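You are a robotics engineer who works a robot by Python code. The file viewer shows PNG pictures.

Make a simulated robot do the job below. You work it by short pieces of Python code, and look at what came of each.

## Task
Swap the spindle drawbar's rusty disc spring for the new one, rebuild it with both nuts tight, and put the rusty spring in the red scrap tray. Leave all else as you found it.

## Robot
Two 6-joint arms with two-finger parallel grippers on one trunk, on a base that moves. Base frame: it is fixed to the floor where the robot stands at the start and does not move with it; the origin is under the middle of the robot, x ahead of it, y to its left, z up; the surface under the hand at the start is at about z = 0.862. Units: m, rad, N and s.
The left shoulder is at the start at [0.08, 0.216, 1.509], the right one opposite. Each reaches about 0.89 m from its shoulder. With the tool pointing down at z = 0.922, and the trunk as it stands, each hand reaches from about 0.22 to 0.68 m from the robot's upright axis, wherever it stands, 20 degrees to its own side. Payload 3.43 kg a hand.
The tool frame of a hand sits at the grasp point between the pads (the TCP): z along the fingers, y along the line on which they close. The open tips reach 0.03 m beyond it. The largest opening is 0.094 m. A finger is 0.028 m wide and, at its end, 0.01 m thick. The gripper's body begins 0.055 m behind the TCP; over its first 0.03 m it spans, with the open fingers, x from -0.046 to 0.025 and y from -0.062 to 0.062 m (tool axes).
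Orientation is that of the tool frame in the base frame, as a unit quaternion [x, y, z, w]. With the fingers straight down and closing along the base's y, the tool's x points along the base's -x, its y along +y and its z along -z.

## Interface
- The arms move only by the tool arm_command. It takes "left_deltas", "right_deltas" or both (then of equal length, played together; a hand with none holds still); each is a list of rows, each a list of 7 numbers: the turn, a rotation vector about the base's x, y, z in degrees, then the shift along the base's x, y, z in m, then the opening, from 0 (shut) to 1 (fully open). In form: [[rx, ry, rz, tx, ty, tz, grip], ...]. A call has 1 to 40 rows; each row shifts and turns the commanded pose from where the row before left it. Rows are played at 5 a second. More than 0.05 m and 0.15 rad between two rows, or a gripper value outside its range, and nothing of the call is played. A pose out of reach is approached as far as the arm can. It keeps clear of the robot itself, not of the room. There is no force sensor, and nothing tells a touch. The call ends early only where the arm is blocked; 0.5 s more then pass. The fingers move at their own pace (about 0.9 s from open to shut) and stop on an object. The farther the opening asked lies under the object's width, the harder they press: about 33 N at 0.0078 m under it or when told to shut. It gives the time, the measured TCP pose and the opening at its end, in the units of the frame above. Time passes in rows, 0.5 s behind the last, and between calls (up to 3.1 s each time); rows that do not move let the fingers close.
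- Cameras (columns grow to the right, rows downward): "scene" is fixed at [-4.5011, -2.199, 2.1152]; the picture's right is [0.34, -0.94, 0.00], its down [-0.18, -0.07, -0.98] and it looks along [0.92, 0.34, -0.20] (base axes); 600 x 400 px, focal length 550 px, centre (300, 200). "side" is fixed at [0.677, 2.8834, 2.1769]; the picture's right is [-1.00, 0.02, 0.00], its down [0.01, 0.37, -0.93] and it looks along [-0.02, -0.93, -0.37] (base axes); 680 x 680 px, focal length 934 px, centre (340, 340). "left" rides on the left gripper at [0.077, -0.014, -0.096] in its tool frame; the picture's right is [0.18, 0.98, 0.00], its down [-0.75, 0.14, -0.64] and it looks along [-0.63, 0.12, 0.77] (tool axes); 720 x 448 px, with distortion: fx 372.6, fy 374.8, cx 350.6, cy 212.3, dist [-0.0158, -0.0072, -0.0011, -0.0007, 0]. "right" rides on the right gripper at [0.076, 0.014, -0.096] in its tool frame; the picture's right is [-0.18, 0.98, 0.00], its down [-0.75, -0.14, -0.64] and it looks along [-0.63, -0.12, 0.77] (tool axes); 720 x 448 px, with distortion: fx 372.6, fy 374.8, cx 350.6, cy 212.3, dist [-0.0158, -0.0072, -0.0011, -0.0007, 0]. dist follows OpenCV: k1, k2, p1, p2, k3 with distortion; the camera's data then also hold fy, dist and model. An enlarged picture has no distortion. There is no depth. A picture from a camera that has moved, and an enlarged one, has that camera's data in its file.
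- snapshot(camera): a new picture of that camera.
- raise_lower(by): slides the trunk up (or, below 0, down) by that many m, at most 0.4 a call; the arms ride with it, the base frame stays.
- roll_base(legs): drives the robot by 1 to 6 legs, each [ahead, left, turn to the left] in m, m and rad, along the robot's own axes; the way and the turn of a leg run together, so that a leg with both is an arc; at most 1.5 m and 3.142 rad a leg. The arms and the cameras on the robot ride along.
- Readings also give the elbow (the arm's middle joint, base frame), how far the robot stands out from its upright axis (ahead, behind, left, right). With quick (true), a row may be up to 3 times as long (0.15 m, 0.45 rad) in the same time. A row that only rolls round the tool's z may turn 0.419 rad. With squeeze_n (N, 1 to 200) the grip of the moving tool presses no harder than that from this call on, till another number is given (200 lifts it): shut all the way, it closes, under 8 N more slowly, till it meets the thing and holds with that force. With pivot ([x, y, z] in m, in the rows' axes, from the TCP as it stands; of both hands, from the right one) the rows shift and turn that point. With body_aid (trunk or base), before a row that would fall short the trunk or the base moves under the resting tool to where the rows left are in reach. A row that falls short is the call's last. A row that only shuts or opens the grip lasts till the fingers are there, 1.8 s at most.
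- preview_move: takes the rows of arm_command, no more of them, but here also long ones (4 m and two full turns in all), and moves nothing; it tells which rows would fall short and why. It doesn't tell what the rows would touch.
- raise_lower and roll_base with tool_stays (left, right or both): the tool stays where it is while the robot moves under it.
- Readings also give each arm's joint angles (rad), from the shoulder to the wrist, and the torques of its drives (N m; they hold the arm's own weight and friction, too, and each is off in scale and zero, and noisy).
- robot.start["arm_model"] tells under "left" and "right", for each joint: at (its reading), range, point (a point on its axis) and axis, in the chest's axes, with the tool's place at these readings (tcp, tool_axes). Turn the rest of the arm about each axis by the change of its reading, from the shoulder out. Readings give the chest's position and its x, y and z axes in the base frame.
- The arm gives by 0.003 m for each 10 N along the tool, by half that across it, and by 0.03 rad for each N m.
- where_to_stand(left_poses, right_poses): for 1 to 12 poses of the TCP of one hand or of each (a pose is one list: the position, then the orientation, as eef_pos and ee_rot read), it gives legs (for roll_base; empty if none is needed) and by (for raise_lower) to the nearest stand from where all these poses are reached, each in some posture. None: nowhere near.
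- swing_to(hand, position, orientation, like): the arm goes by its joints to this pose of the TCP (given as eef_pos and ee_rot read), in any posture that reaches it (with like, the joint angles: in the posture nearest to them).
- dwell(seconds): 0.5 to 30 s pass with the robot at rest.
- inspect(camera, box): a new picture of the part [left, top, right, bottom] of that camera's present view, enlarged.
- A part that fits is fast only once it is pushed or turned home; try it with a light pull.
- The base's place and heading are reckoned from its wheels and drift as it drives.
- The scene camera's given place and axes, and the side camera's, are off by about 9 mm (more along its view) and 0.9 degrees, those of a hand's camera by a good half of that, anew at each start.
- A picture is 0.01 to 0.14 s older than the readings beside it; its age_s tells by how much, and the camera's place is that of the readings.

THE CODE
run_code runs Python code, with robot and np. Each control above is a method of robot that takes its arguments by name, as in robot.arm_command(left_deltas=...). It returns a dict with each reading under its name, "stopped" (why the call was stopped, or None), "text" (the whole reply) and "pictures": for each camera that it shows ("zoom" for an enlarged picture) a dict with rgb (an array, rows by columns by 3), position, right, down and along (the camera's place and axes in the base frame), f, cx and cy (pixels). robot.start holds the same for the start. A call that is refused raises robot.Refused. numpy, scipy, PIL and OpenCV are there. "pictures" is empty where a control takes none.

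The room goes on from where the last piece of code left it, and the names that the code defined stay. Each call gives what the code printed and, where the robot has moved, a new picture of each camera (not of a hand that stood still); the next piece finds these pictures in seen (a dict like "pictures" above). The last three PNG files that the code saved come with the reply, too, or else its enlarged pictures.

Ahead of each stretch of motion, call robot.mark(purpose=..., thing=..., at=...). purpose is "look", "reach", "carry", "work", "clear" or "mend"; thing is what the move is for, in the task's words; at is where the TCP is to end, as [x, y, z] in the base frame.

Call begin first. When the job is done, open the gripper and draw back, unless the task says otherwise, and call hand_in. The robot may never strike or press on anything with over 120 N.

Request:
begin()

```text
The code runs in /workdir/runs/start0.
clock: 0.0
left_eef_pos: [0.6047, -0.0096, 1.1558]
left_ee_rot: [0.0, 1.0, -0.001, 0.0]
left_width: 0.0939
left_joint angles: [-0.407, 0.721, 0.0, 1.281, 0.0, -2.004, 0.407]
left_joint torques: [-0.88, 16.13, 1.25, 10.75, -0.25, -0.3, 0.06]
left_elbow: [0.3236, 0.111, 1.2623]
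right_eef_pos: [0.3758, -0.3681, 1.0001]
right_ee_rot: [-0.001, 1.0, -0.001, 0.001]
right_width: 0.094
right_joint angles: [0.478, -0.052, 0.0, 1.929, 0.002, -1.876, -0.476]
right_joint torques: [0.55, 7.54, 0.07, 7.46, -0.09, -0.06, -0.05]
right_elbow: [0.0951, -0.2221, 1.1455]
trunk travel left (down, up): [-0.84, 0.0]
robot x, y, heading: [-0.0002, -0.0026, 0.001]
stands out: [0.656, 0.332, 0.307, 0.431]
chest position: [0.0002, -0.0008, 1.5083]
chest axes: [[1.0, 0.0, -0.0002], [0.0, 1.0, 0.0001], [0.0002, -0.0001, 1.0]]
at 0 s; pictures: scene, right, left, side
```

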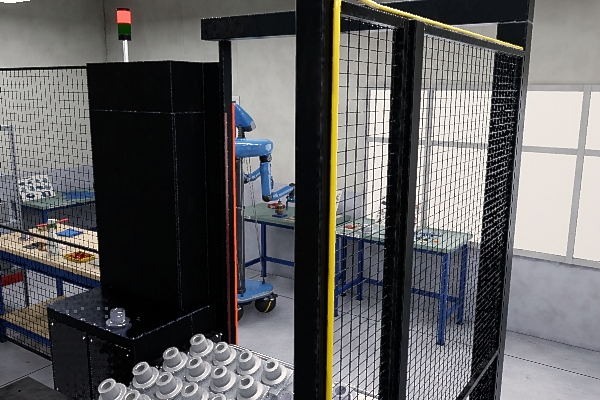

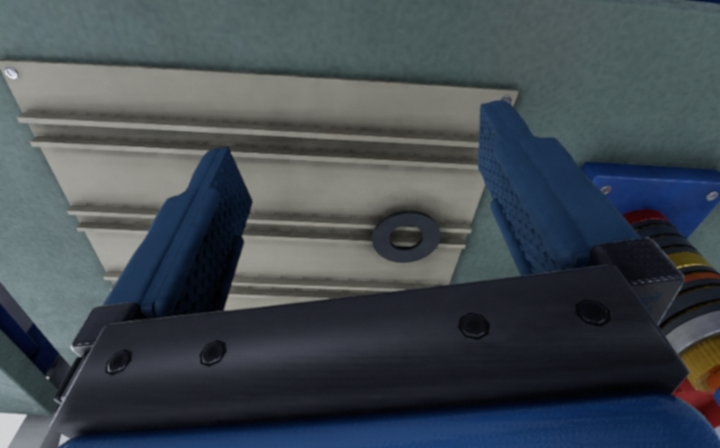

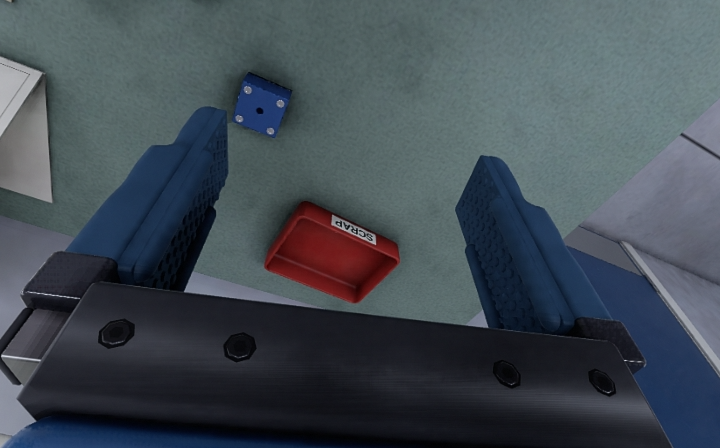

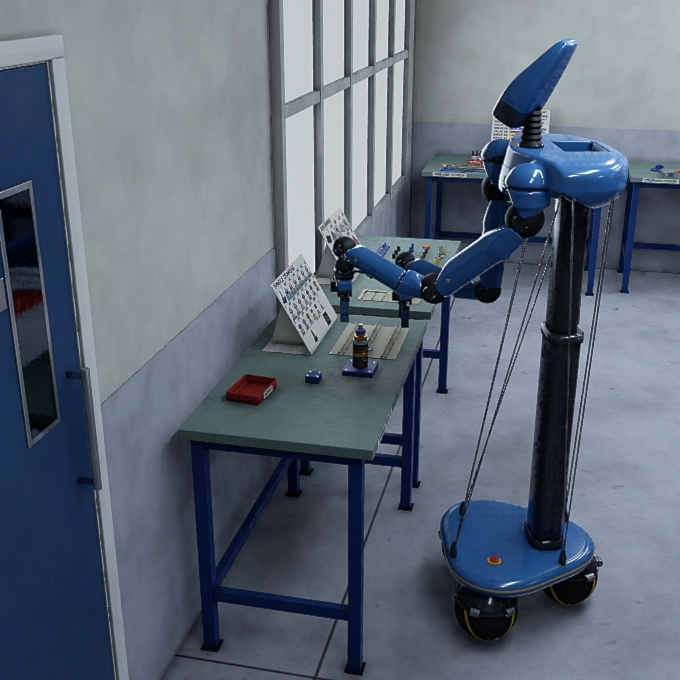

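```python
from PIL import Image
import cv2
def save(im,name): Image.fromarray(im).save(name)
r=robot.inspect(camera="side",box=[325,305,405,385]); save(r['pictures']['zoom']['rgb'],'a.png'); print(r['pictures']['zoom']['rgb'].shape)
r=robot.inspect(camera="side",box=[250,245,360,360]); save(r['pictures']['zoom']['rgb'],'b.png')
r=robot.inspect(camera="side",box=[200,280,440,440]); save(r['pictures']['zoom']['rgb'],'c.png')
print(robot.start.keys())
print(robot.start['arm_model'])
for k,v in robot.start['pictures'].items():
    print(k,{a:b for a,b in v.items() if a!='rgb'})
```

```text
(680, 680, 3)
dict_keys(['stopped', 'text', 'clock', 'left_eef_pos', 'left_ee_rot', 'left_width', 'left_joint angles', 'left_joint torques', 'left_elbow', 'right_eef_pos', 'right_ee_rot', 'right_width', 'right_joint angles', 'right_joint torques', 'right_elbow', 'trunk travel left (down, up)', 'robot x, y, heading', 'stands out', 'chest position', 'chest axes', 'pictures', 'arm_model'])
{'left': {'at': [-0.40719, 0.72169, 0.0, 1.28177, -0.00052, -2.00346, 0.40701], 'range': [[-1.8675, 1.8675], [-1.15192, 2.16421], [0.0, 0.0], [0.03491, 2.56563], [-2.86234, 2.86234], [-2.00713, 2.00713], [-3.00197, 3.00197]], 'point': [[0.0796, 0.2158, 0.1021], [0.0797, 0.2158, 0.0002], [0.1456, 0.1873, -0.0814], [0.3251, 0.1099, -0.2474], [0.424, 0.0672, -0.2383], [0.604, -0.0104, -0.1477], [0.6041, -0.0104, -0.2177]], 'axis': [[-0.0002, 0.0001, 1.0], [-0.396, -0.9182, 0.0], [0.0, 0.0, 0.0], [-0.396, -0.9182, 0.0], [-0.8335, 0.3595, -0.4195], [-0.3958, -0.9183, -0.0005], [-0.0005, -0.0003, 1.0]], 'slides': [False, False, False, False, False, False, False], 'tcp': [0.6041, -0.0104, -0.3527], 'tool_axes': [[-1.0, 0.0, -0.0005], [0.0, 1.0, 0.0003], [0.0005, 0.0003, -1.0]]}, 'right': {'at': [0.47822, -0.05166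, 0.0, 1.92807, 0.00122, -1.87536, -0.477], 'range': [[-1.8675, 1.8675], [-1.15192, 2.16421], [0.0, 0.0], [0.03491, 2.56563], [-2.86234, 2.86234], [-2.00713, 2.00713], [-3.00197, 3.00197]], 'point': [[0.0796, -0.2155, 0.1021], [0.0797, -0.2155, 0.0002], [0.0747, -0.2129, -0.1083], [0.096, -0.2239, -0.3636], [0.1919, -0.2737, -0.3683], [0.3747, -0.3684, -0.3033], [0.3748, -0.3684, -0.3733]], 'axis': [[0.0002, -0.0001, -1.0], [-0.4602, -0.8878, 0.0], [0.0, 0.0, 0.0], [-0.4602, -0.8878, 0.0], [0.8466, -0.4388, 0.3012], [-0.4598, -0.888, -0.0013], [0.0018, 0.0005, -1.0]], 'slides': [False, False, False, False, False, False, False], 'tcp': [0.3751, -0.3683, -0.5083], 'tool_axes': [[-1.0, 0.0007, -0.0018], [0.0007, 1.0, 0.0005], [0.0018, 0.0005, -1.0]]}}
scene {'position': array([-4.5011, -2.199 ,  2.1152]), 'right': array([ 0.3416, -0.9398,  0.    ]), 'down': array([-0.1842, -0.067 , -0.9806]), 'along': array([ 0.9216,  0.335 , -0.196 ]), 'f': 549.5, 'cx': 300.0, 'cy': 200.0, 'age_s': 0.071}
right {'position': array([ 0.297 , -0.3546,  1.0962]), 'right': array([1.848e-01, 9.828e-01, 6.000e-04]), 'down': array([ 0.7528, -0.1419,  0.6428]), 'along': array([ 0.6318, -0.1184, -0.766 ]), 'f': 372.6, 'cx': 350.6, 'cy': 212.3, 'fy': 374.8, 'dist': array([-0.0158, -0.0072, -0.0011, -0.0007,  0.    ]), 'model': 'radial', 'age_s': 0.024}
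left {'position': array([ 0.5274, -0.0262,  1.2524]), 'right': array([-0.1835,  0.983 ,  0.001 ]), 'down': array([0.7537, 0.14  , 0.6422]), 'along': array([ 0.6311,  0.1185, -0.7665]), 'f': 372.6, 'cx': 350.6, 'cy': 212.3, 'fy': 374.8, 'dist': array([-0.0158, -0.0072, -0.0011, -0.0007,  0.    ]), 'model': 'radial', 'age_s': 0.033}
side {'position': array([0.677 , 2.8834, 2.1769]), 'right': array([-0.9997,  0.0225,  0.    ]), 'down': array([ 0.0082,  0.3665, -0.9304]), 'along': array([-0.0209, -0.9302, -0.3666]), 'f': 934.1, 'cx': 340.0, 'cy': 340.0, 'age_s': 0.055}
at 0 s; pictures: a.png, b.png, c.png
```

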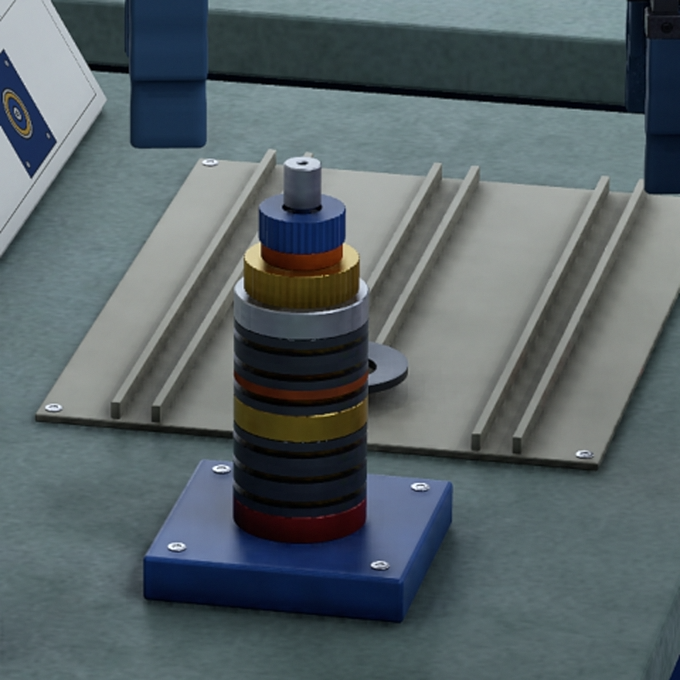

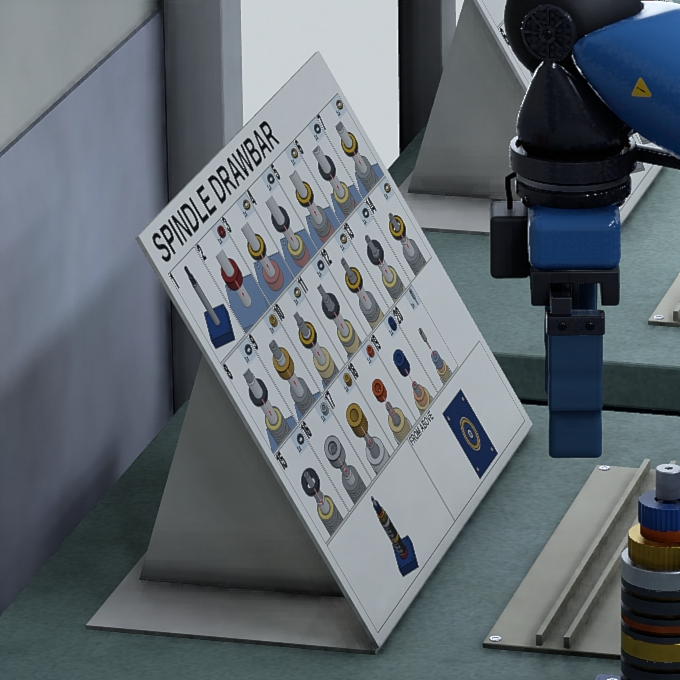

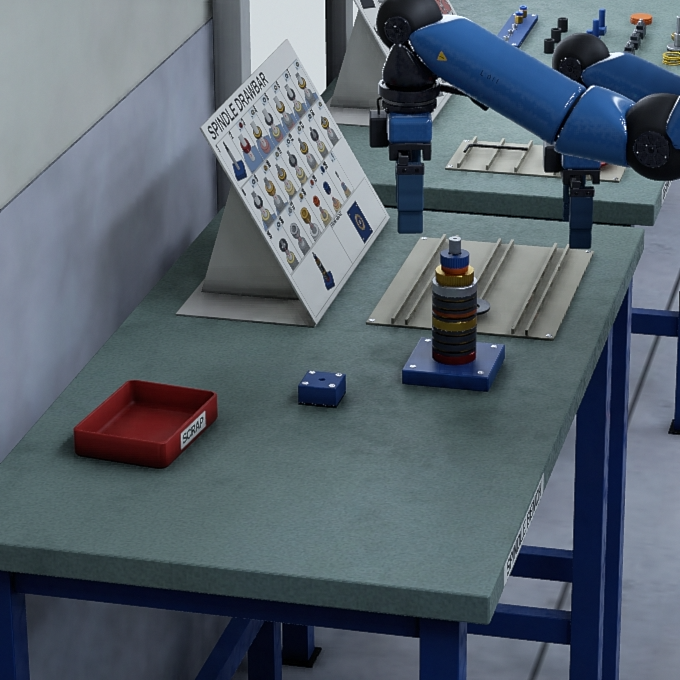

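```python
r=robot.inspect(camera="side",box=[345,318,375,348]); save(r['pictures']['zoom']['rgb'],'a.png')
r=robot.inspect(camera="side",box=[345,342,375,372]); save(r['pictures']['zoom']['rgb'],'b.png')
r=robot.inspect(camera="side",box=[272,258,337,323]); save(r['pictures']['zoom']['rgb'],'c.png')
print({a:b for a,b in r['pictures']['zoom'].items() if a!='rgb'})
```

```text
{'position': array([0.677 , 2.8834, 2.1769]), 'right': array([-0.9997,  0.0225,  0.    ]), 'down': array([ 0.0082,  0.3665, -0.9304]), 'along': array([-0.0209, -0.9302, -0.3666]), 'f': 9772.6, 'cx': 711.4, 'cy': 857.8, 'age_s': 0.055}
at 0 s; pictures: a.png, b.png, c.png
```

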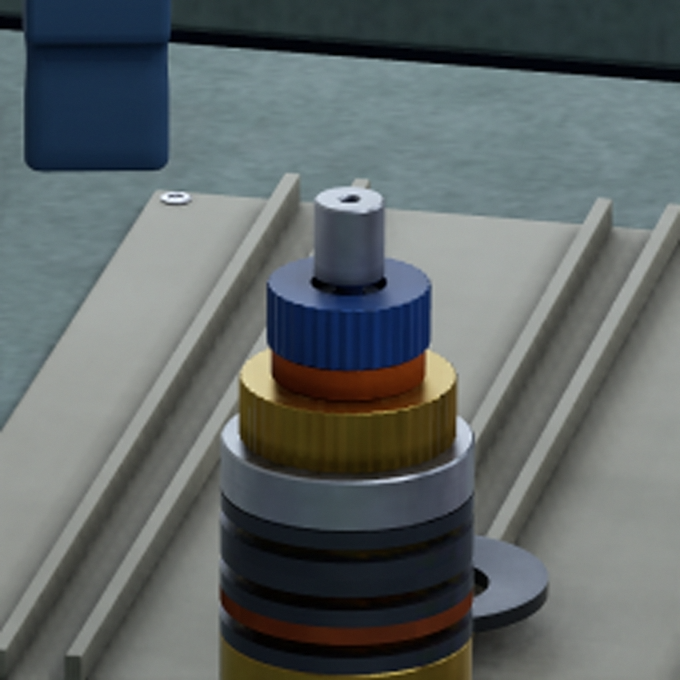

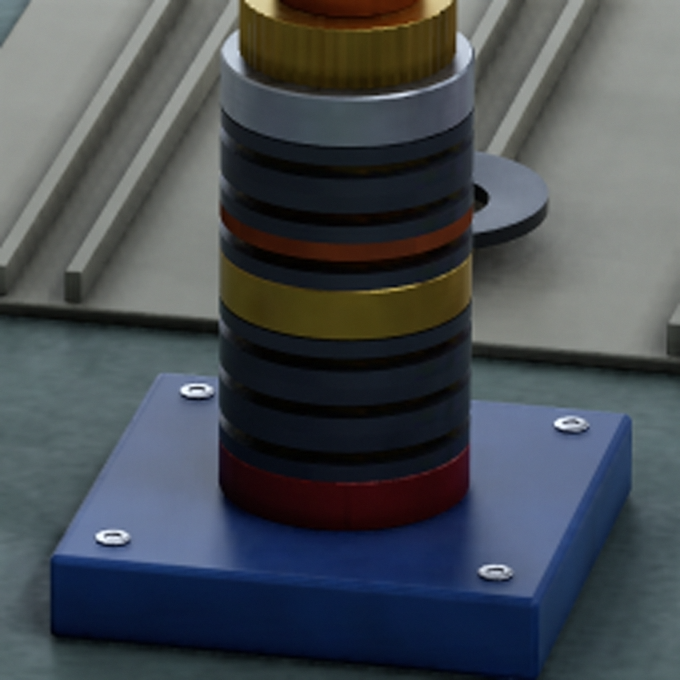

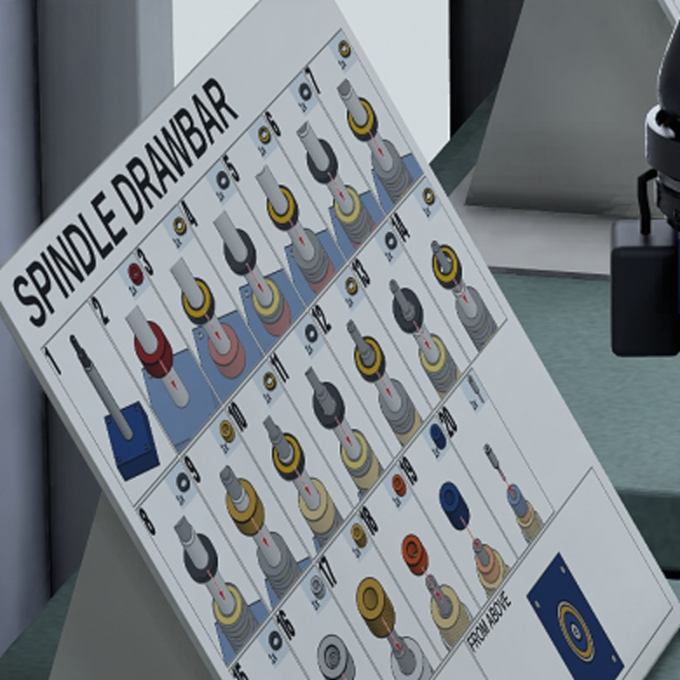

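```python
r=robot.inspect(camera="scene",box=[240,170,340,240]); save(r['pictures']['zoom']['rgb'],'a.png')
r=robot.inspect(camera="right",box=[540,150,720,448]); save(r['pictures']['zoom']['rgb'],'b.png')
r=robot.inspect(camera="right",box=[340,190,470,280]); save(r['pictures']['zoom']['rgb'],'c.png')
print({a:b for a,b in r['pictures']['zoom'].items() if a!='rgb'})
```

```text
{'position': array([ 0.297 , -0.3546,  1.0962]), 'right': array([1.848e-01, 9.828e-01, 6.000e-04]), 'down': array([ 0.7528, -0.1419,  0.6428]), 'along': array([ 0.6318, -0.1184, -0.766 ]), 'f': 1867.3, 'cx': 86.1, 'cy': 111.1, 'age_s': 0.024}
at 0 s; pictures: a.png, b.png, c.png
```

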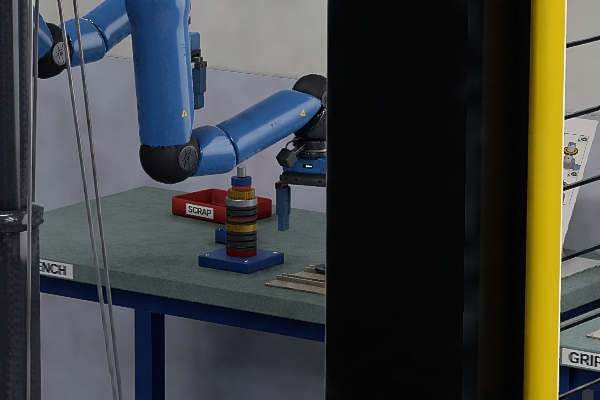

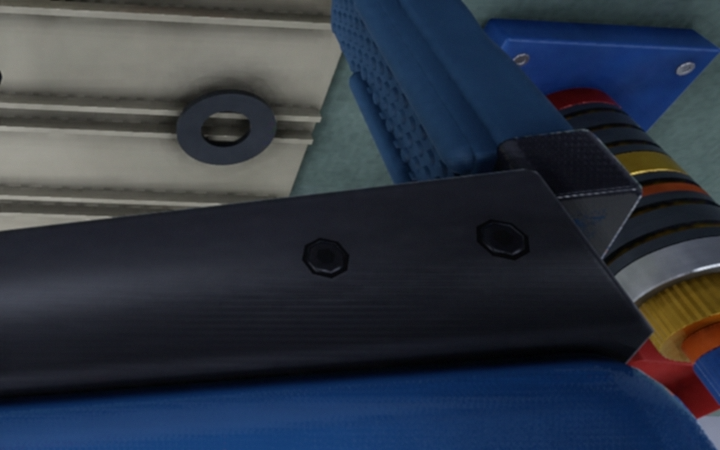

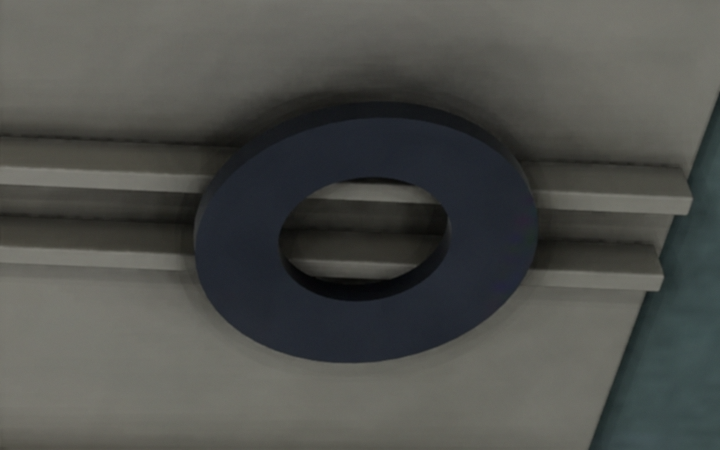

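```python
def zoom(cam,box):
    return robot.inspect(camera=cam,box=box)['pictures']['zoom']
z=zoom("side",[250,245,360,360])
im=z['rgb']; print(im.shape, z['f'],z['cx'],z['cy'])
src=np.float32([[138,238],[319,52],[532,424],[378,648]])
dst=np.float32([[0,0],[1500,0],[1500,1200],[0,1200]])
H=cv2.getPerspectiveTransform(src,dst)
w=cv2.warpPerspective(im,H,(1500,1200),flags=cv2.INTER_CUBIC)
save(w,'a.png')
z2=zoom("side",[290,290,335,335]); save(z2['rgb'],'b.png')
z3=zoom("side",[295,360,335,395]); save(z3['rgb'],'c.png')
```

```text
(680, 680, 3) 5523.6 547.0 561.7
at 0 s; pictures: a.png, b.png, c.png
```

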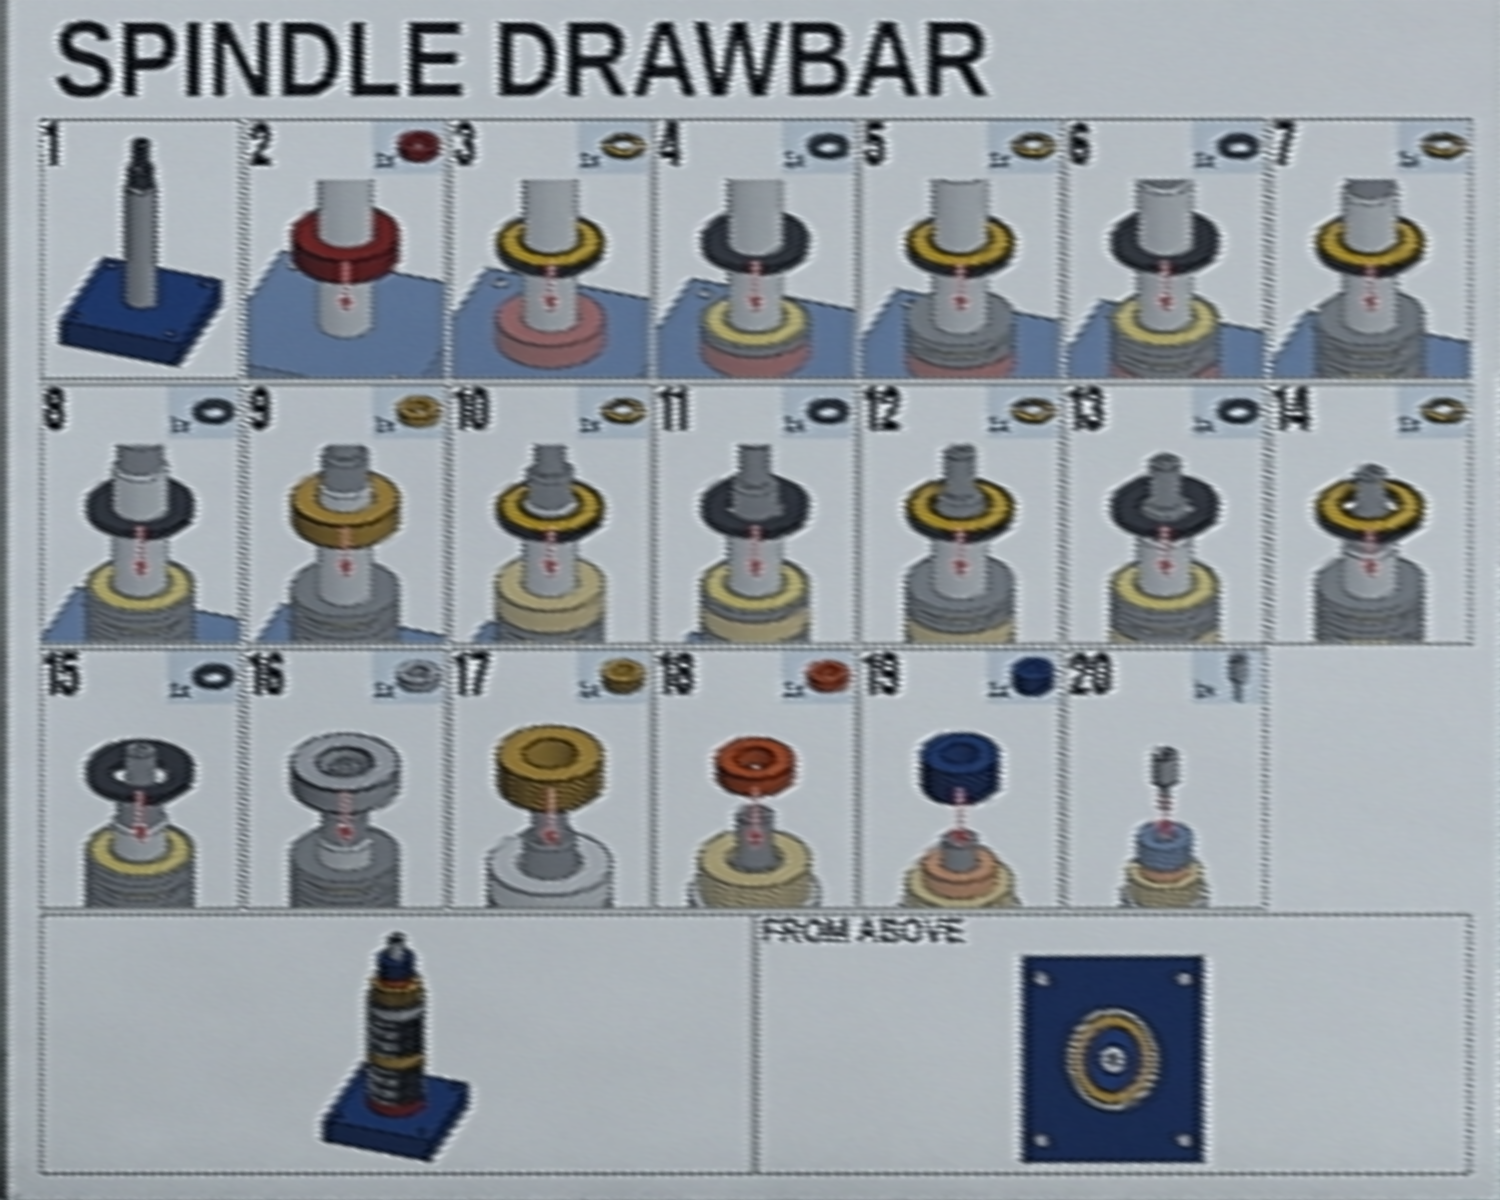

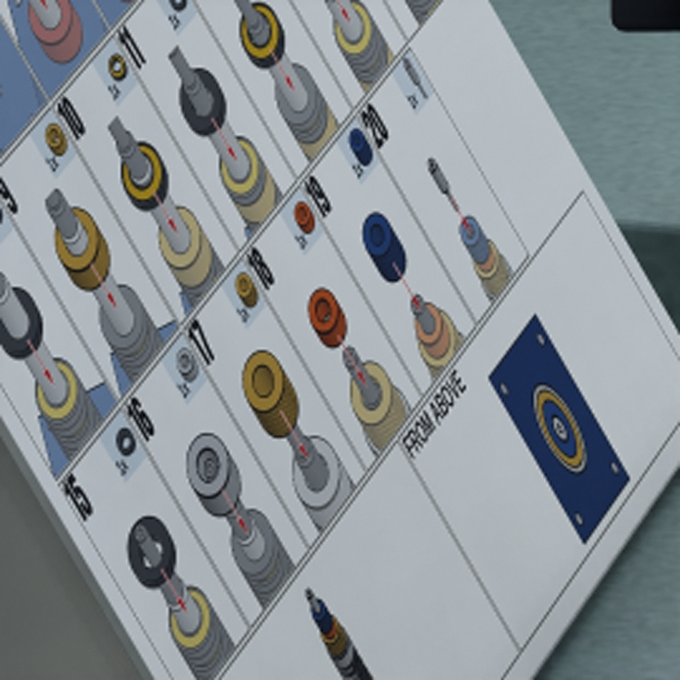

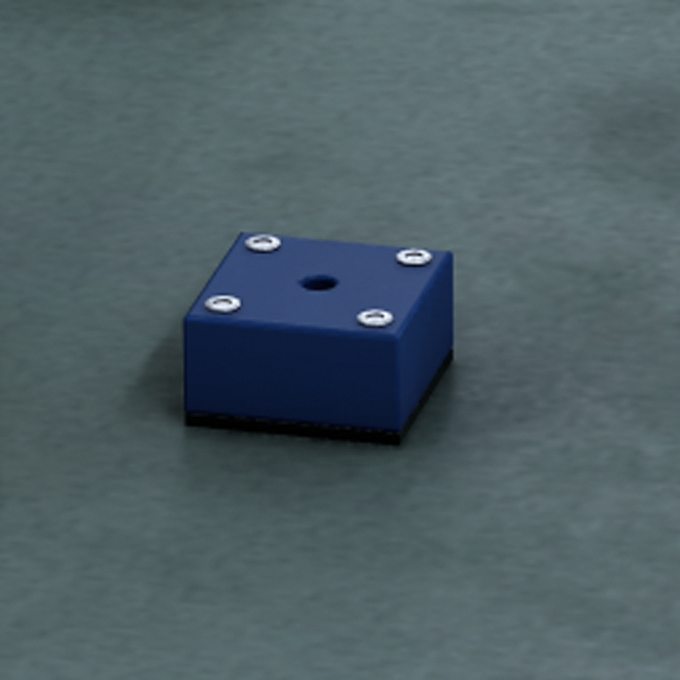

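```python
from scipy.spatial.transform import Rotation as Rot
from scipy.optimize import least_squares
np.set_printoptions(precision=4,suppress=True,linewidth=150)
def ray(p,u,v):
    fy=p.get('fy',p['f'])
    if 'dist' in p:
        K=np.array([[p['f'],0,p['cx']],[0,fy,p['cy']],[0,0,1.]])
        x,y=cv2.undistortPoints(np.array([[[u,v]]],float),K,np.array(p['dist'],float))[0,0]
    else:
        x=(u-p['cx'])/p['f']; y=(v-p['cy'])/fy
    d=np.array(p['along'])+x*np.array(p['right'])+y*np.array(p['down'])
    return np.array(p['position']),d/np.linalg.norm(d)
def onz(p,u,v,z):
    o,d=ray(p,u,v); return o+d*(z-o[2])/d[2]
def proj(p,X):
    X=np.atleast_2d(X)-np.array(p['position'])
    x=X@np.array(p['right'])/(X@np.array(p['along'])); y=X@np.array(p['down'])/(X@np.array(p['along']))
    if 'dist' in p:
        k1,k2,p1,p2,k3=p['dist']; r2=x*x+y*y; s=1+k1*r2+k2*r2*r2
        x,y=x*s+2*p1*x*y+p2*(r2+2*x*x), y*s+p1*(r2+2*y*y)+2*p2*x*y
    return np.c_[x*p['f']+p['cx'],y*p.get('fy',p['f'])+p['cy']]
P0=robot.start['pictures']
R0=P0['right'];L0=P0['left'];S0=P0['side']
print('right: tray corners',onz(R0,0,60,0.865),onz(R0,518,90,0.865),onz(R0,450,285,.865))
print('spring',onz(R0,406,237,0.879),onz(R0,373,237,0.879),onz(R0,440,235,0.879))
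print('base screws',onz(R0,606,190,0.882),onz(R0,712,196,0.882))
print('left: block',onz(L0,260,110,0.885),[onz(L0,*q,0.885) for q in [(247,90),(281,103),(271,131),(239,119)]])
print('scrap',[onz(L0,*q,0.892) for q in [(303,201),(400,245),(358,304),(264,266)]])
# side
def s_from(box,u,v,n=680): return box[0]+u*(box[2]-box[0])/n, box[1]+v*(box[3]-box[1])/n
b=[200,280,440,440]
zz=zoom('side',b)
print(zz['f'],zz['cx'],zz['cy'])
for nm,q,z_ in [('block',(322,380),.885),('spring',(470,305),.879),('base',(454,352),.882),('scrap',(147,405),.892),('trayc',(367,322),.865),('trayc',(555,338),.865),('trayc',(421,237),.865),('trayc',(594,249),.865)]:
    print(nm,onz(zz,*q,z_))
print('left tip',proj(zz,[[0.6047,-0.0096+.05,1.1258],[0.6047,-0.0096-.05,1.1258]]),'right tip',proj(zz,[[0.3758,-0.3681+.05,.9701],[0.3758,-0.3681-.05,.9701]]))
```

```text
right: tray corners [ 0.3286 -0.5797  0.865 ] [ 0.408  -0.2664  0.865 ] [ 0.5957 -0.3124  0.865 ]
spring [ 0.5098 -0.349   0.879 ] [ 0.5049 -0.3752  0.879 ] [ 0.5127 -0.322   0.879 ]
base screws [ 0.4875 -0.2025  0.882 ] [ 0.5084 -0.121   0.882 ]
left: block [ 0.7106 -0.0882  0.885 ] [array([ 0.6914, -0.1018,  0.885 ]), array([ 0.6989, -0.0671,  0.885 ]), array([ 0.7329, -0.0757,  0.885 ]), array([ 0.7249, -0.1099,  0.885 ])]
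scrap [array([ 0.8171, -0.0314,  0.892 ]), array([0.8687, 0.1063, 0.892 ]), array([1.008 , 0.0758, 0.892 ]), array([ 0.9452, -0.0743,  0.892 ])]
2646.7 396.7 283.3
block [ 0.7016 -0.0753  0.885 ]
spring [ 0.5087 -0.3301  0.879 ]
base [ 0.5367 -0.166   0.882 ]
scrap [0.9086 0.0101 0.892 ]
trayc [ 0.644  -0.3086  0.865 ]
trayc [ 0.4032 -0.2491  0.865 ]
trayc [ 0.5638 -0.6233  0.865 ]
trayc [ 0.3235 -0.57    0.865 ]
left tip [[403.9561 226.8903]
 [401.8341 197.5235]] right tip [[573.6304 242.3547]
 [567.2626 215.8776]]
at 0 s; pictures: 014_zoom.png
```

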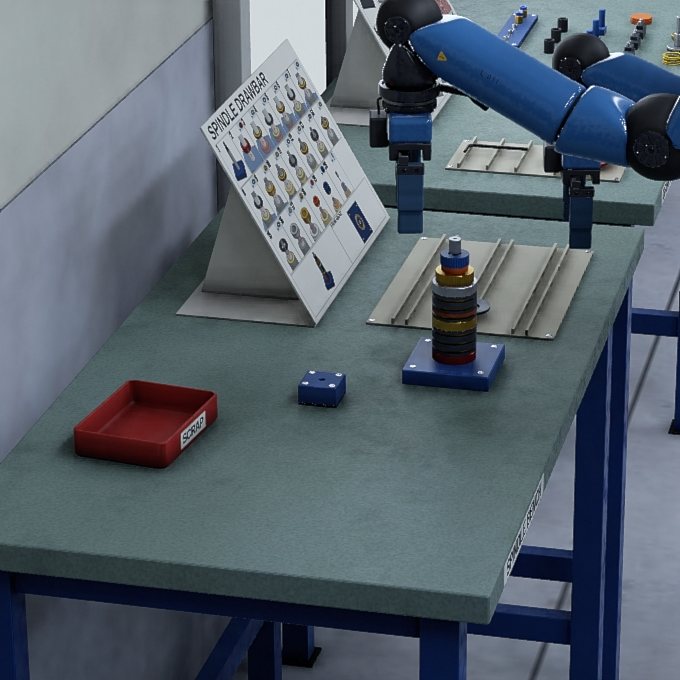

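```python
st=robot.start
for k in st:
    if k not in('pictures','arm_model','text'): print(k,st[k])
print(st['text'])
r=robot.snapshot(camera='left'); print({k:v for k,v in r.items() if k!='pictures'}); print({a:b for a,b in r['pictures']['left'].items() if a!='rgb'})
for z in (1.07,1.09,1.11):
    print(z,robot.preview_move(right_deltas=[[0,0,0,0,0,0.03,1],[0,0,0,0.169,0.193,z-1.03,1]])['text'])
for z in (1.11,1.05,0.98):
    print(z,robot.preview_move(left_deltas=[[0,0,0,-0.06,-0.165,z-1.156,1]])['text'])
```

```text
stopped None
clock 0.0
left_eef_pos [0.6047, -0.0096, 1.1558]
left_ee_rot [0.0, 1.0, -0.001, 0.0]
left_width 0.0939
left_joint angles [-0.407, 0.721, 0.0, 1.281, 0.0, -2.004, 0.407]
left_joint torques [-0.88, 16.13, 1.25, 10.75, -0.25, -0.3, 0.06]
left_elbow [0.3236, 0.111, 1.2623]
right_eef_pos [0.3758, -0.3681, 1.0001]
right_ee_rot [-0.001, 1.0, -0.001, 0.001]
right_width 0.094
right_joint angles [0.478, -0.052, 0.0, 1.929, 0.002, -1.876, -0.476]
right_joint torques [0.55, 7.54, 0.07, 7.46, -0.09, -0.06, -0.05]
right_elbow [0.0951, -0.2221, 1.1455]
trunk travel left (down, up) [-0.84, 0.0]
robot x, y, heading [-0.0002, -0.0026, 0.001]
stands out [0.656, 0.332, 0.307, 0.431]
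chest position [0.0002, -0.0008, 1.5083]
chest axes [[1.0, 0.0, -0.0002], [0.0, 1.0, 0.0001], [0.0002, -0.0001, 1.0]]
clock: 0.0
left_eef_pos: [0.6047, -0.0096, 1.1558]
left_ee_rot: [0.0, 1.0, -0.001, 0.0]
left_width: 0.0939
left_joint angles: [-0.407, 0.721, 0.0, 1.281, 0.0, -2.004, 0.407]
left_joint torques: [-0.88, 16.13, 1.25, 10.75, -0.25, -0.3, 0.06]
left_elbow: [0.3236, 0.111, 1.2623]
right_eef_pos: [0.3758, -0.3681, 1.0001]
right_ee_rot: [-0.001, 1.0, -0.001, 0.001]
right_width: 0.094
right_joint angles: [0.478, -0.052, 0.0, 1.929, 0.002, -1.876, -0.476]
right_joint torques: [0.55, 7.54, 0.07, 7.46, -0.09, -0.06, -0.05]
right_elbow: [0.0951, -0.2221, 1.1455]
trunk travel left (down, up): [-0.84, 0.0]
robot x, y, heading: [-0.0002, -0.0026, 0.001]
stands out: [0.656, 0.332, 0.307, 0.431]
chest position: [0.0002, -0.0008, 1.5083]
chest axes: [[1.0, 0.0, -0.0002], [0.0, 1.0, 0.0001], [0.0002, -0.0001, 1.0]]
{'stopped': None, 'text': 'taken', 'taken': ''}
{'position': array([ 0.5274, -0.0262,  1.2524]), 'right': array([-0.1835,  0.983 ,  0.001 ]), 'down': array([0.7537, 0.14  , 0.6422]), 'along': array([ 0.6311,  0.1185, -0.7665]), 'f': 372.6, 'cx': 350.6, 'cy': 212.3, 'fy': 374.8, 'dist': array([-0.0158, -0.0072, -0.0011, -0.0007,  0.    ]), 'model': 'radial', 'age_s': 0.033}
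1.07 every row is in reach
1.09 right hand would fall short: row 2 (row 2: joint 5 at its end (1 is at the shoulder); short by 0.175 m and 0.0 rad; no clear posture reaches the last pose from here; it does with the base -0.071 m ahead and 0.071 to the left; it does with the tool turned by [0.262, 0.0, 0.0] rad about the base axes; with body_aid the robot looks for a place from which the rows are in reach)
1.11 right hand would fall short: row 2 (row 2: joint 5 at its end (1 is at the shoulder); short by 0.213 m and 0.0 rad; no clear posture reaches the last pose from here; it does with the base -0.071 m ahead and 0.071 to the left; it does with the tool turned by [0.192, -0.192, 0.0] rad about the base axes; with body_aid the robot looks for a place from which the rows are in reach)
1.11 every row is in reach
1.05 every row is in reach
0.98 left hand would fall short: row 1 (row 1: the arm is stretched; short by 0.011 m and 0.0 rad; the last pose is in reach with the trunk moved by -0.15 m; with body_aid the robot looks for a place from which the rows are in reach)
at 0 s; pictures: scene, side
```

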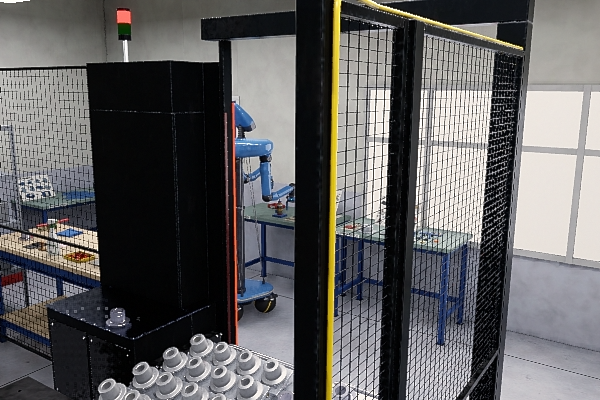

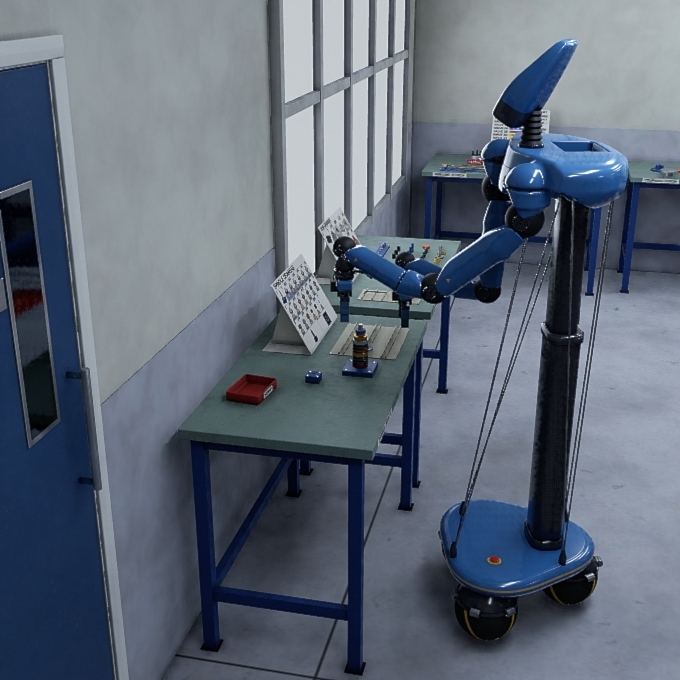

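```python
import pickle
def zoom(cam,box):
    return robot.inspect(camera=cam,box=[float(b) for b in box])['pictures']['zoom']
def zc(cam,u,v,w,h=None):
    if h is None: h=w if cam=='side' else w*448/720 if cam in('left','right') else w*2/3
    return zoom(cam,[u-w/2,v-h/2,u+w/2,v+h/2])
def grid(im,step=50):
    im=im.copy()
    for x in range(0,im.shape[1],step):
        cv2.line(im,(x,0),(x,6),(255,255,0),1); cv2.putText(im,str(x),(x+2,16),0,0.35,(255,255,0),1)
    for y in range(0,im.shape[0],step):
        cv2.line(im,(0,y),(6,y),(255,255,0),1); cv2.putText(im,str(y),(8,y+4),0,0.35,(255,255,0),1)
    return im
def mosaic(ims,cols=2):
    h=max(i.shape[0] for i in ims); w=max(i.shape[1] for i in ims)
    rows=(len(ims)+cols-1)//cols
    M=np.zeros((rows*h,cols*w,3),np.uint8)
    for k,i in enumerate(ims): M[(k//cols)*h:(k//cols)*h+i.shape[0],(k%cols)*w:(k%cols)*w+i.shape[1]]=i
    return M
Z0={}
Z0['s_base']=zc('side',360,366,46)
Z0['s_top']=zc('side',358,333,46)
Z0['s_block']=zc('side',314,376,46)
Z0['s_tray']=zc('side',370,342,90)
Z0['s_lf']=zc('side',345,305,46)
Z0['s_rf']=zc('side',405,312,46)
Z0['r_base']=zoom('right',[580,150,720,237])
Z0['r_t1']=zoom('right',[0,40,120,115])
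Z0['r_t2']=zoom('right',[450,70,570,145])
Z0['r_sp']=zoom('right',[346,200,466,275])
Z0['l_block']=zoom('left',[200,68,320,143])
Z0['r_full']=zoom('right',[0,0,720,448]); Z0['l_full']=zoom('left',[0,0,720,448])
save(mosaic([grid(Z0[k]['rgb']) for k in ['s_base','s_block','s_lf','s_rf']]),'a.png')
save(mosaic([grid(Z0[k]['rgb']) for k in ['r_base','r_t1','r_t2','l_block']]),'b.png')
save(mosaic([grid(Z0[k]['rgb']) for k in ['s_tray','s_top']]),'c.png')
for k,z in Z0.items(): print(k,z['f'],z['cx'],z['cy'],z.get('fy'),z['rgb'].shape)
```

```text
s_base 13809.1 44.3 -44.3 None (680, 680, 3)
s_top 13809.1 73.9 443.5 None (680, 680, 3)
s_block 13809.1 724.3 -192.2 None (680, 680, 3)
s_tray 7058.0 113.3 324.9 None (680, 680, 3)
s_lf 13809.1 266.1 857.4 None (680, 680, 3)
s_rf 13809.1 -620.9 753.9 None (680, 680, 3)
r_base 1809.7 -1123.7 315.9 None (450, 720, 3)
r_t1 2109.1 2034.3 996.3 None (450, 720, 3)
r_t2 2197.2 -587.2 843.2 None (450, 720, 3)
r_sp 2229.3 27.3 74.2 None (450, 720, 3)
l_block 2226.1 903.0 860.8 None (450, 720, 3)
r_full 357.8 348.7 213.2 None (450, 720, 3)
l_full 357.8 348.7 213.2 None (450, 720, 3)
at 0 s; pictures: a.png, b.png, c.png
```

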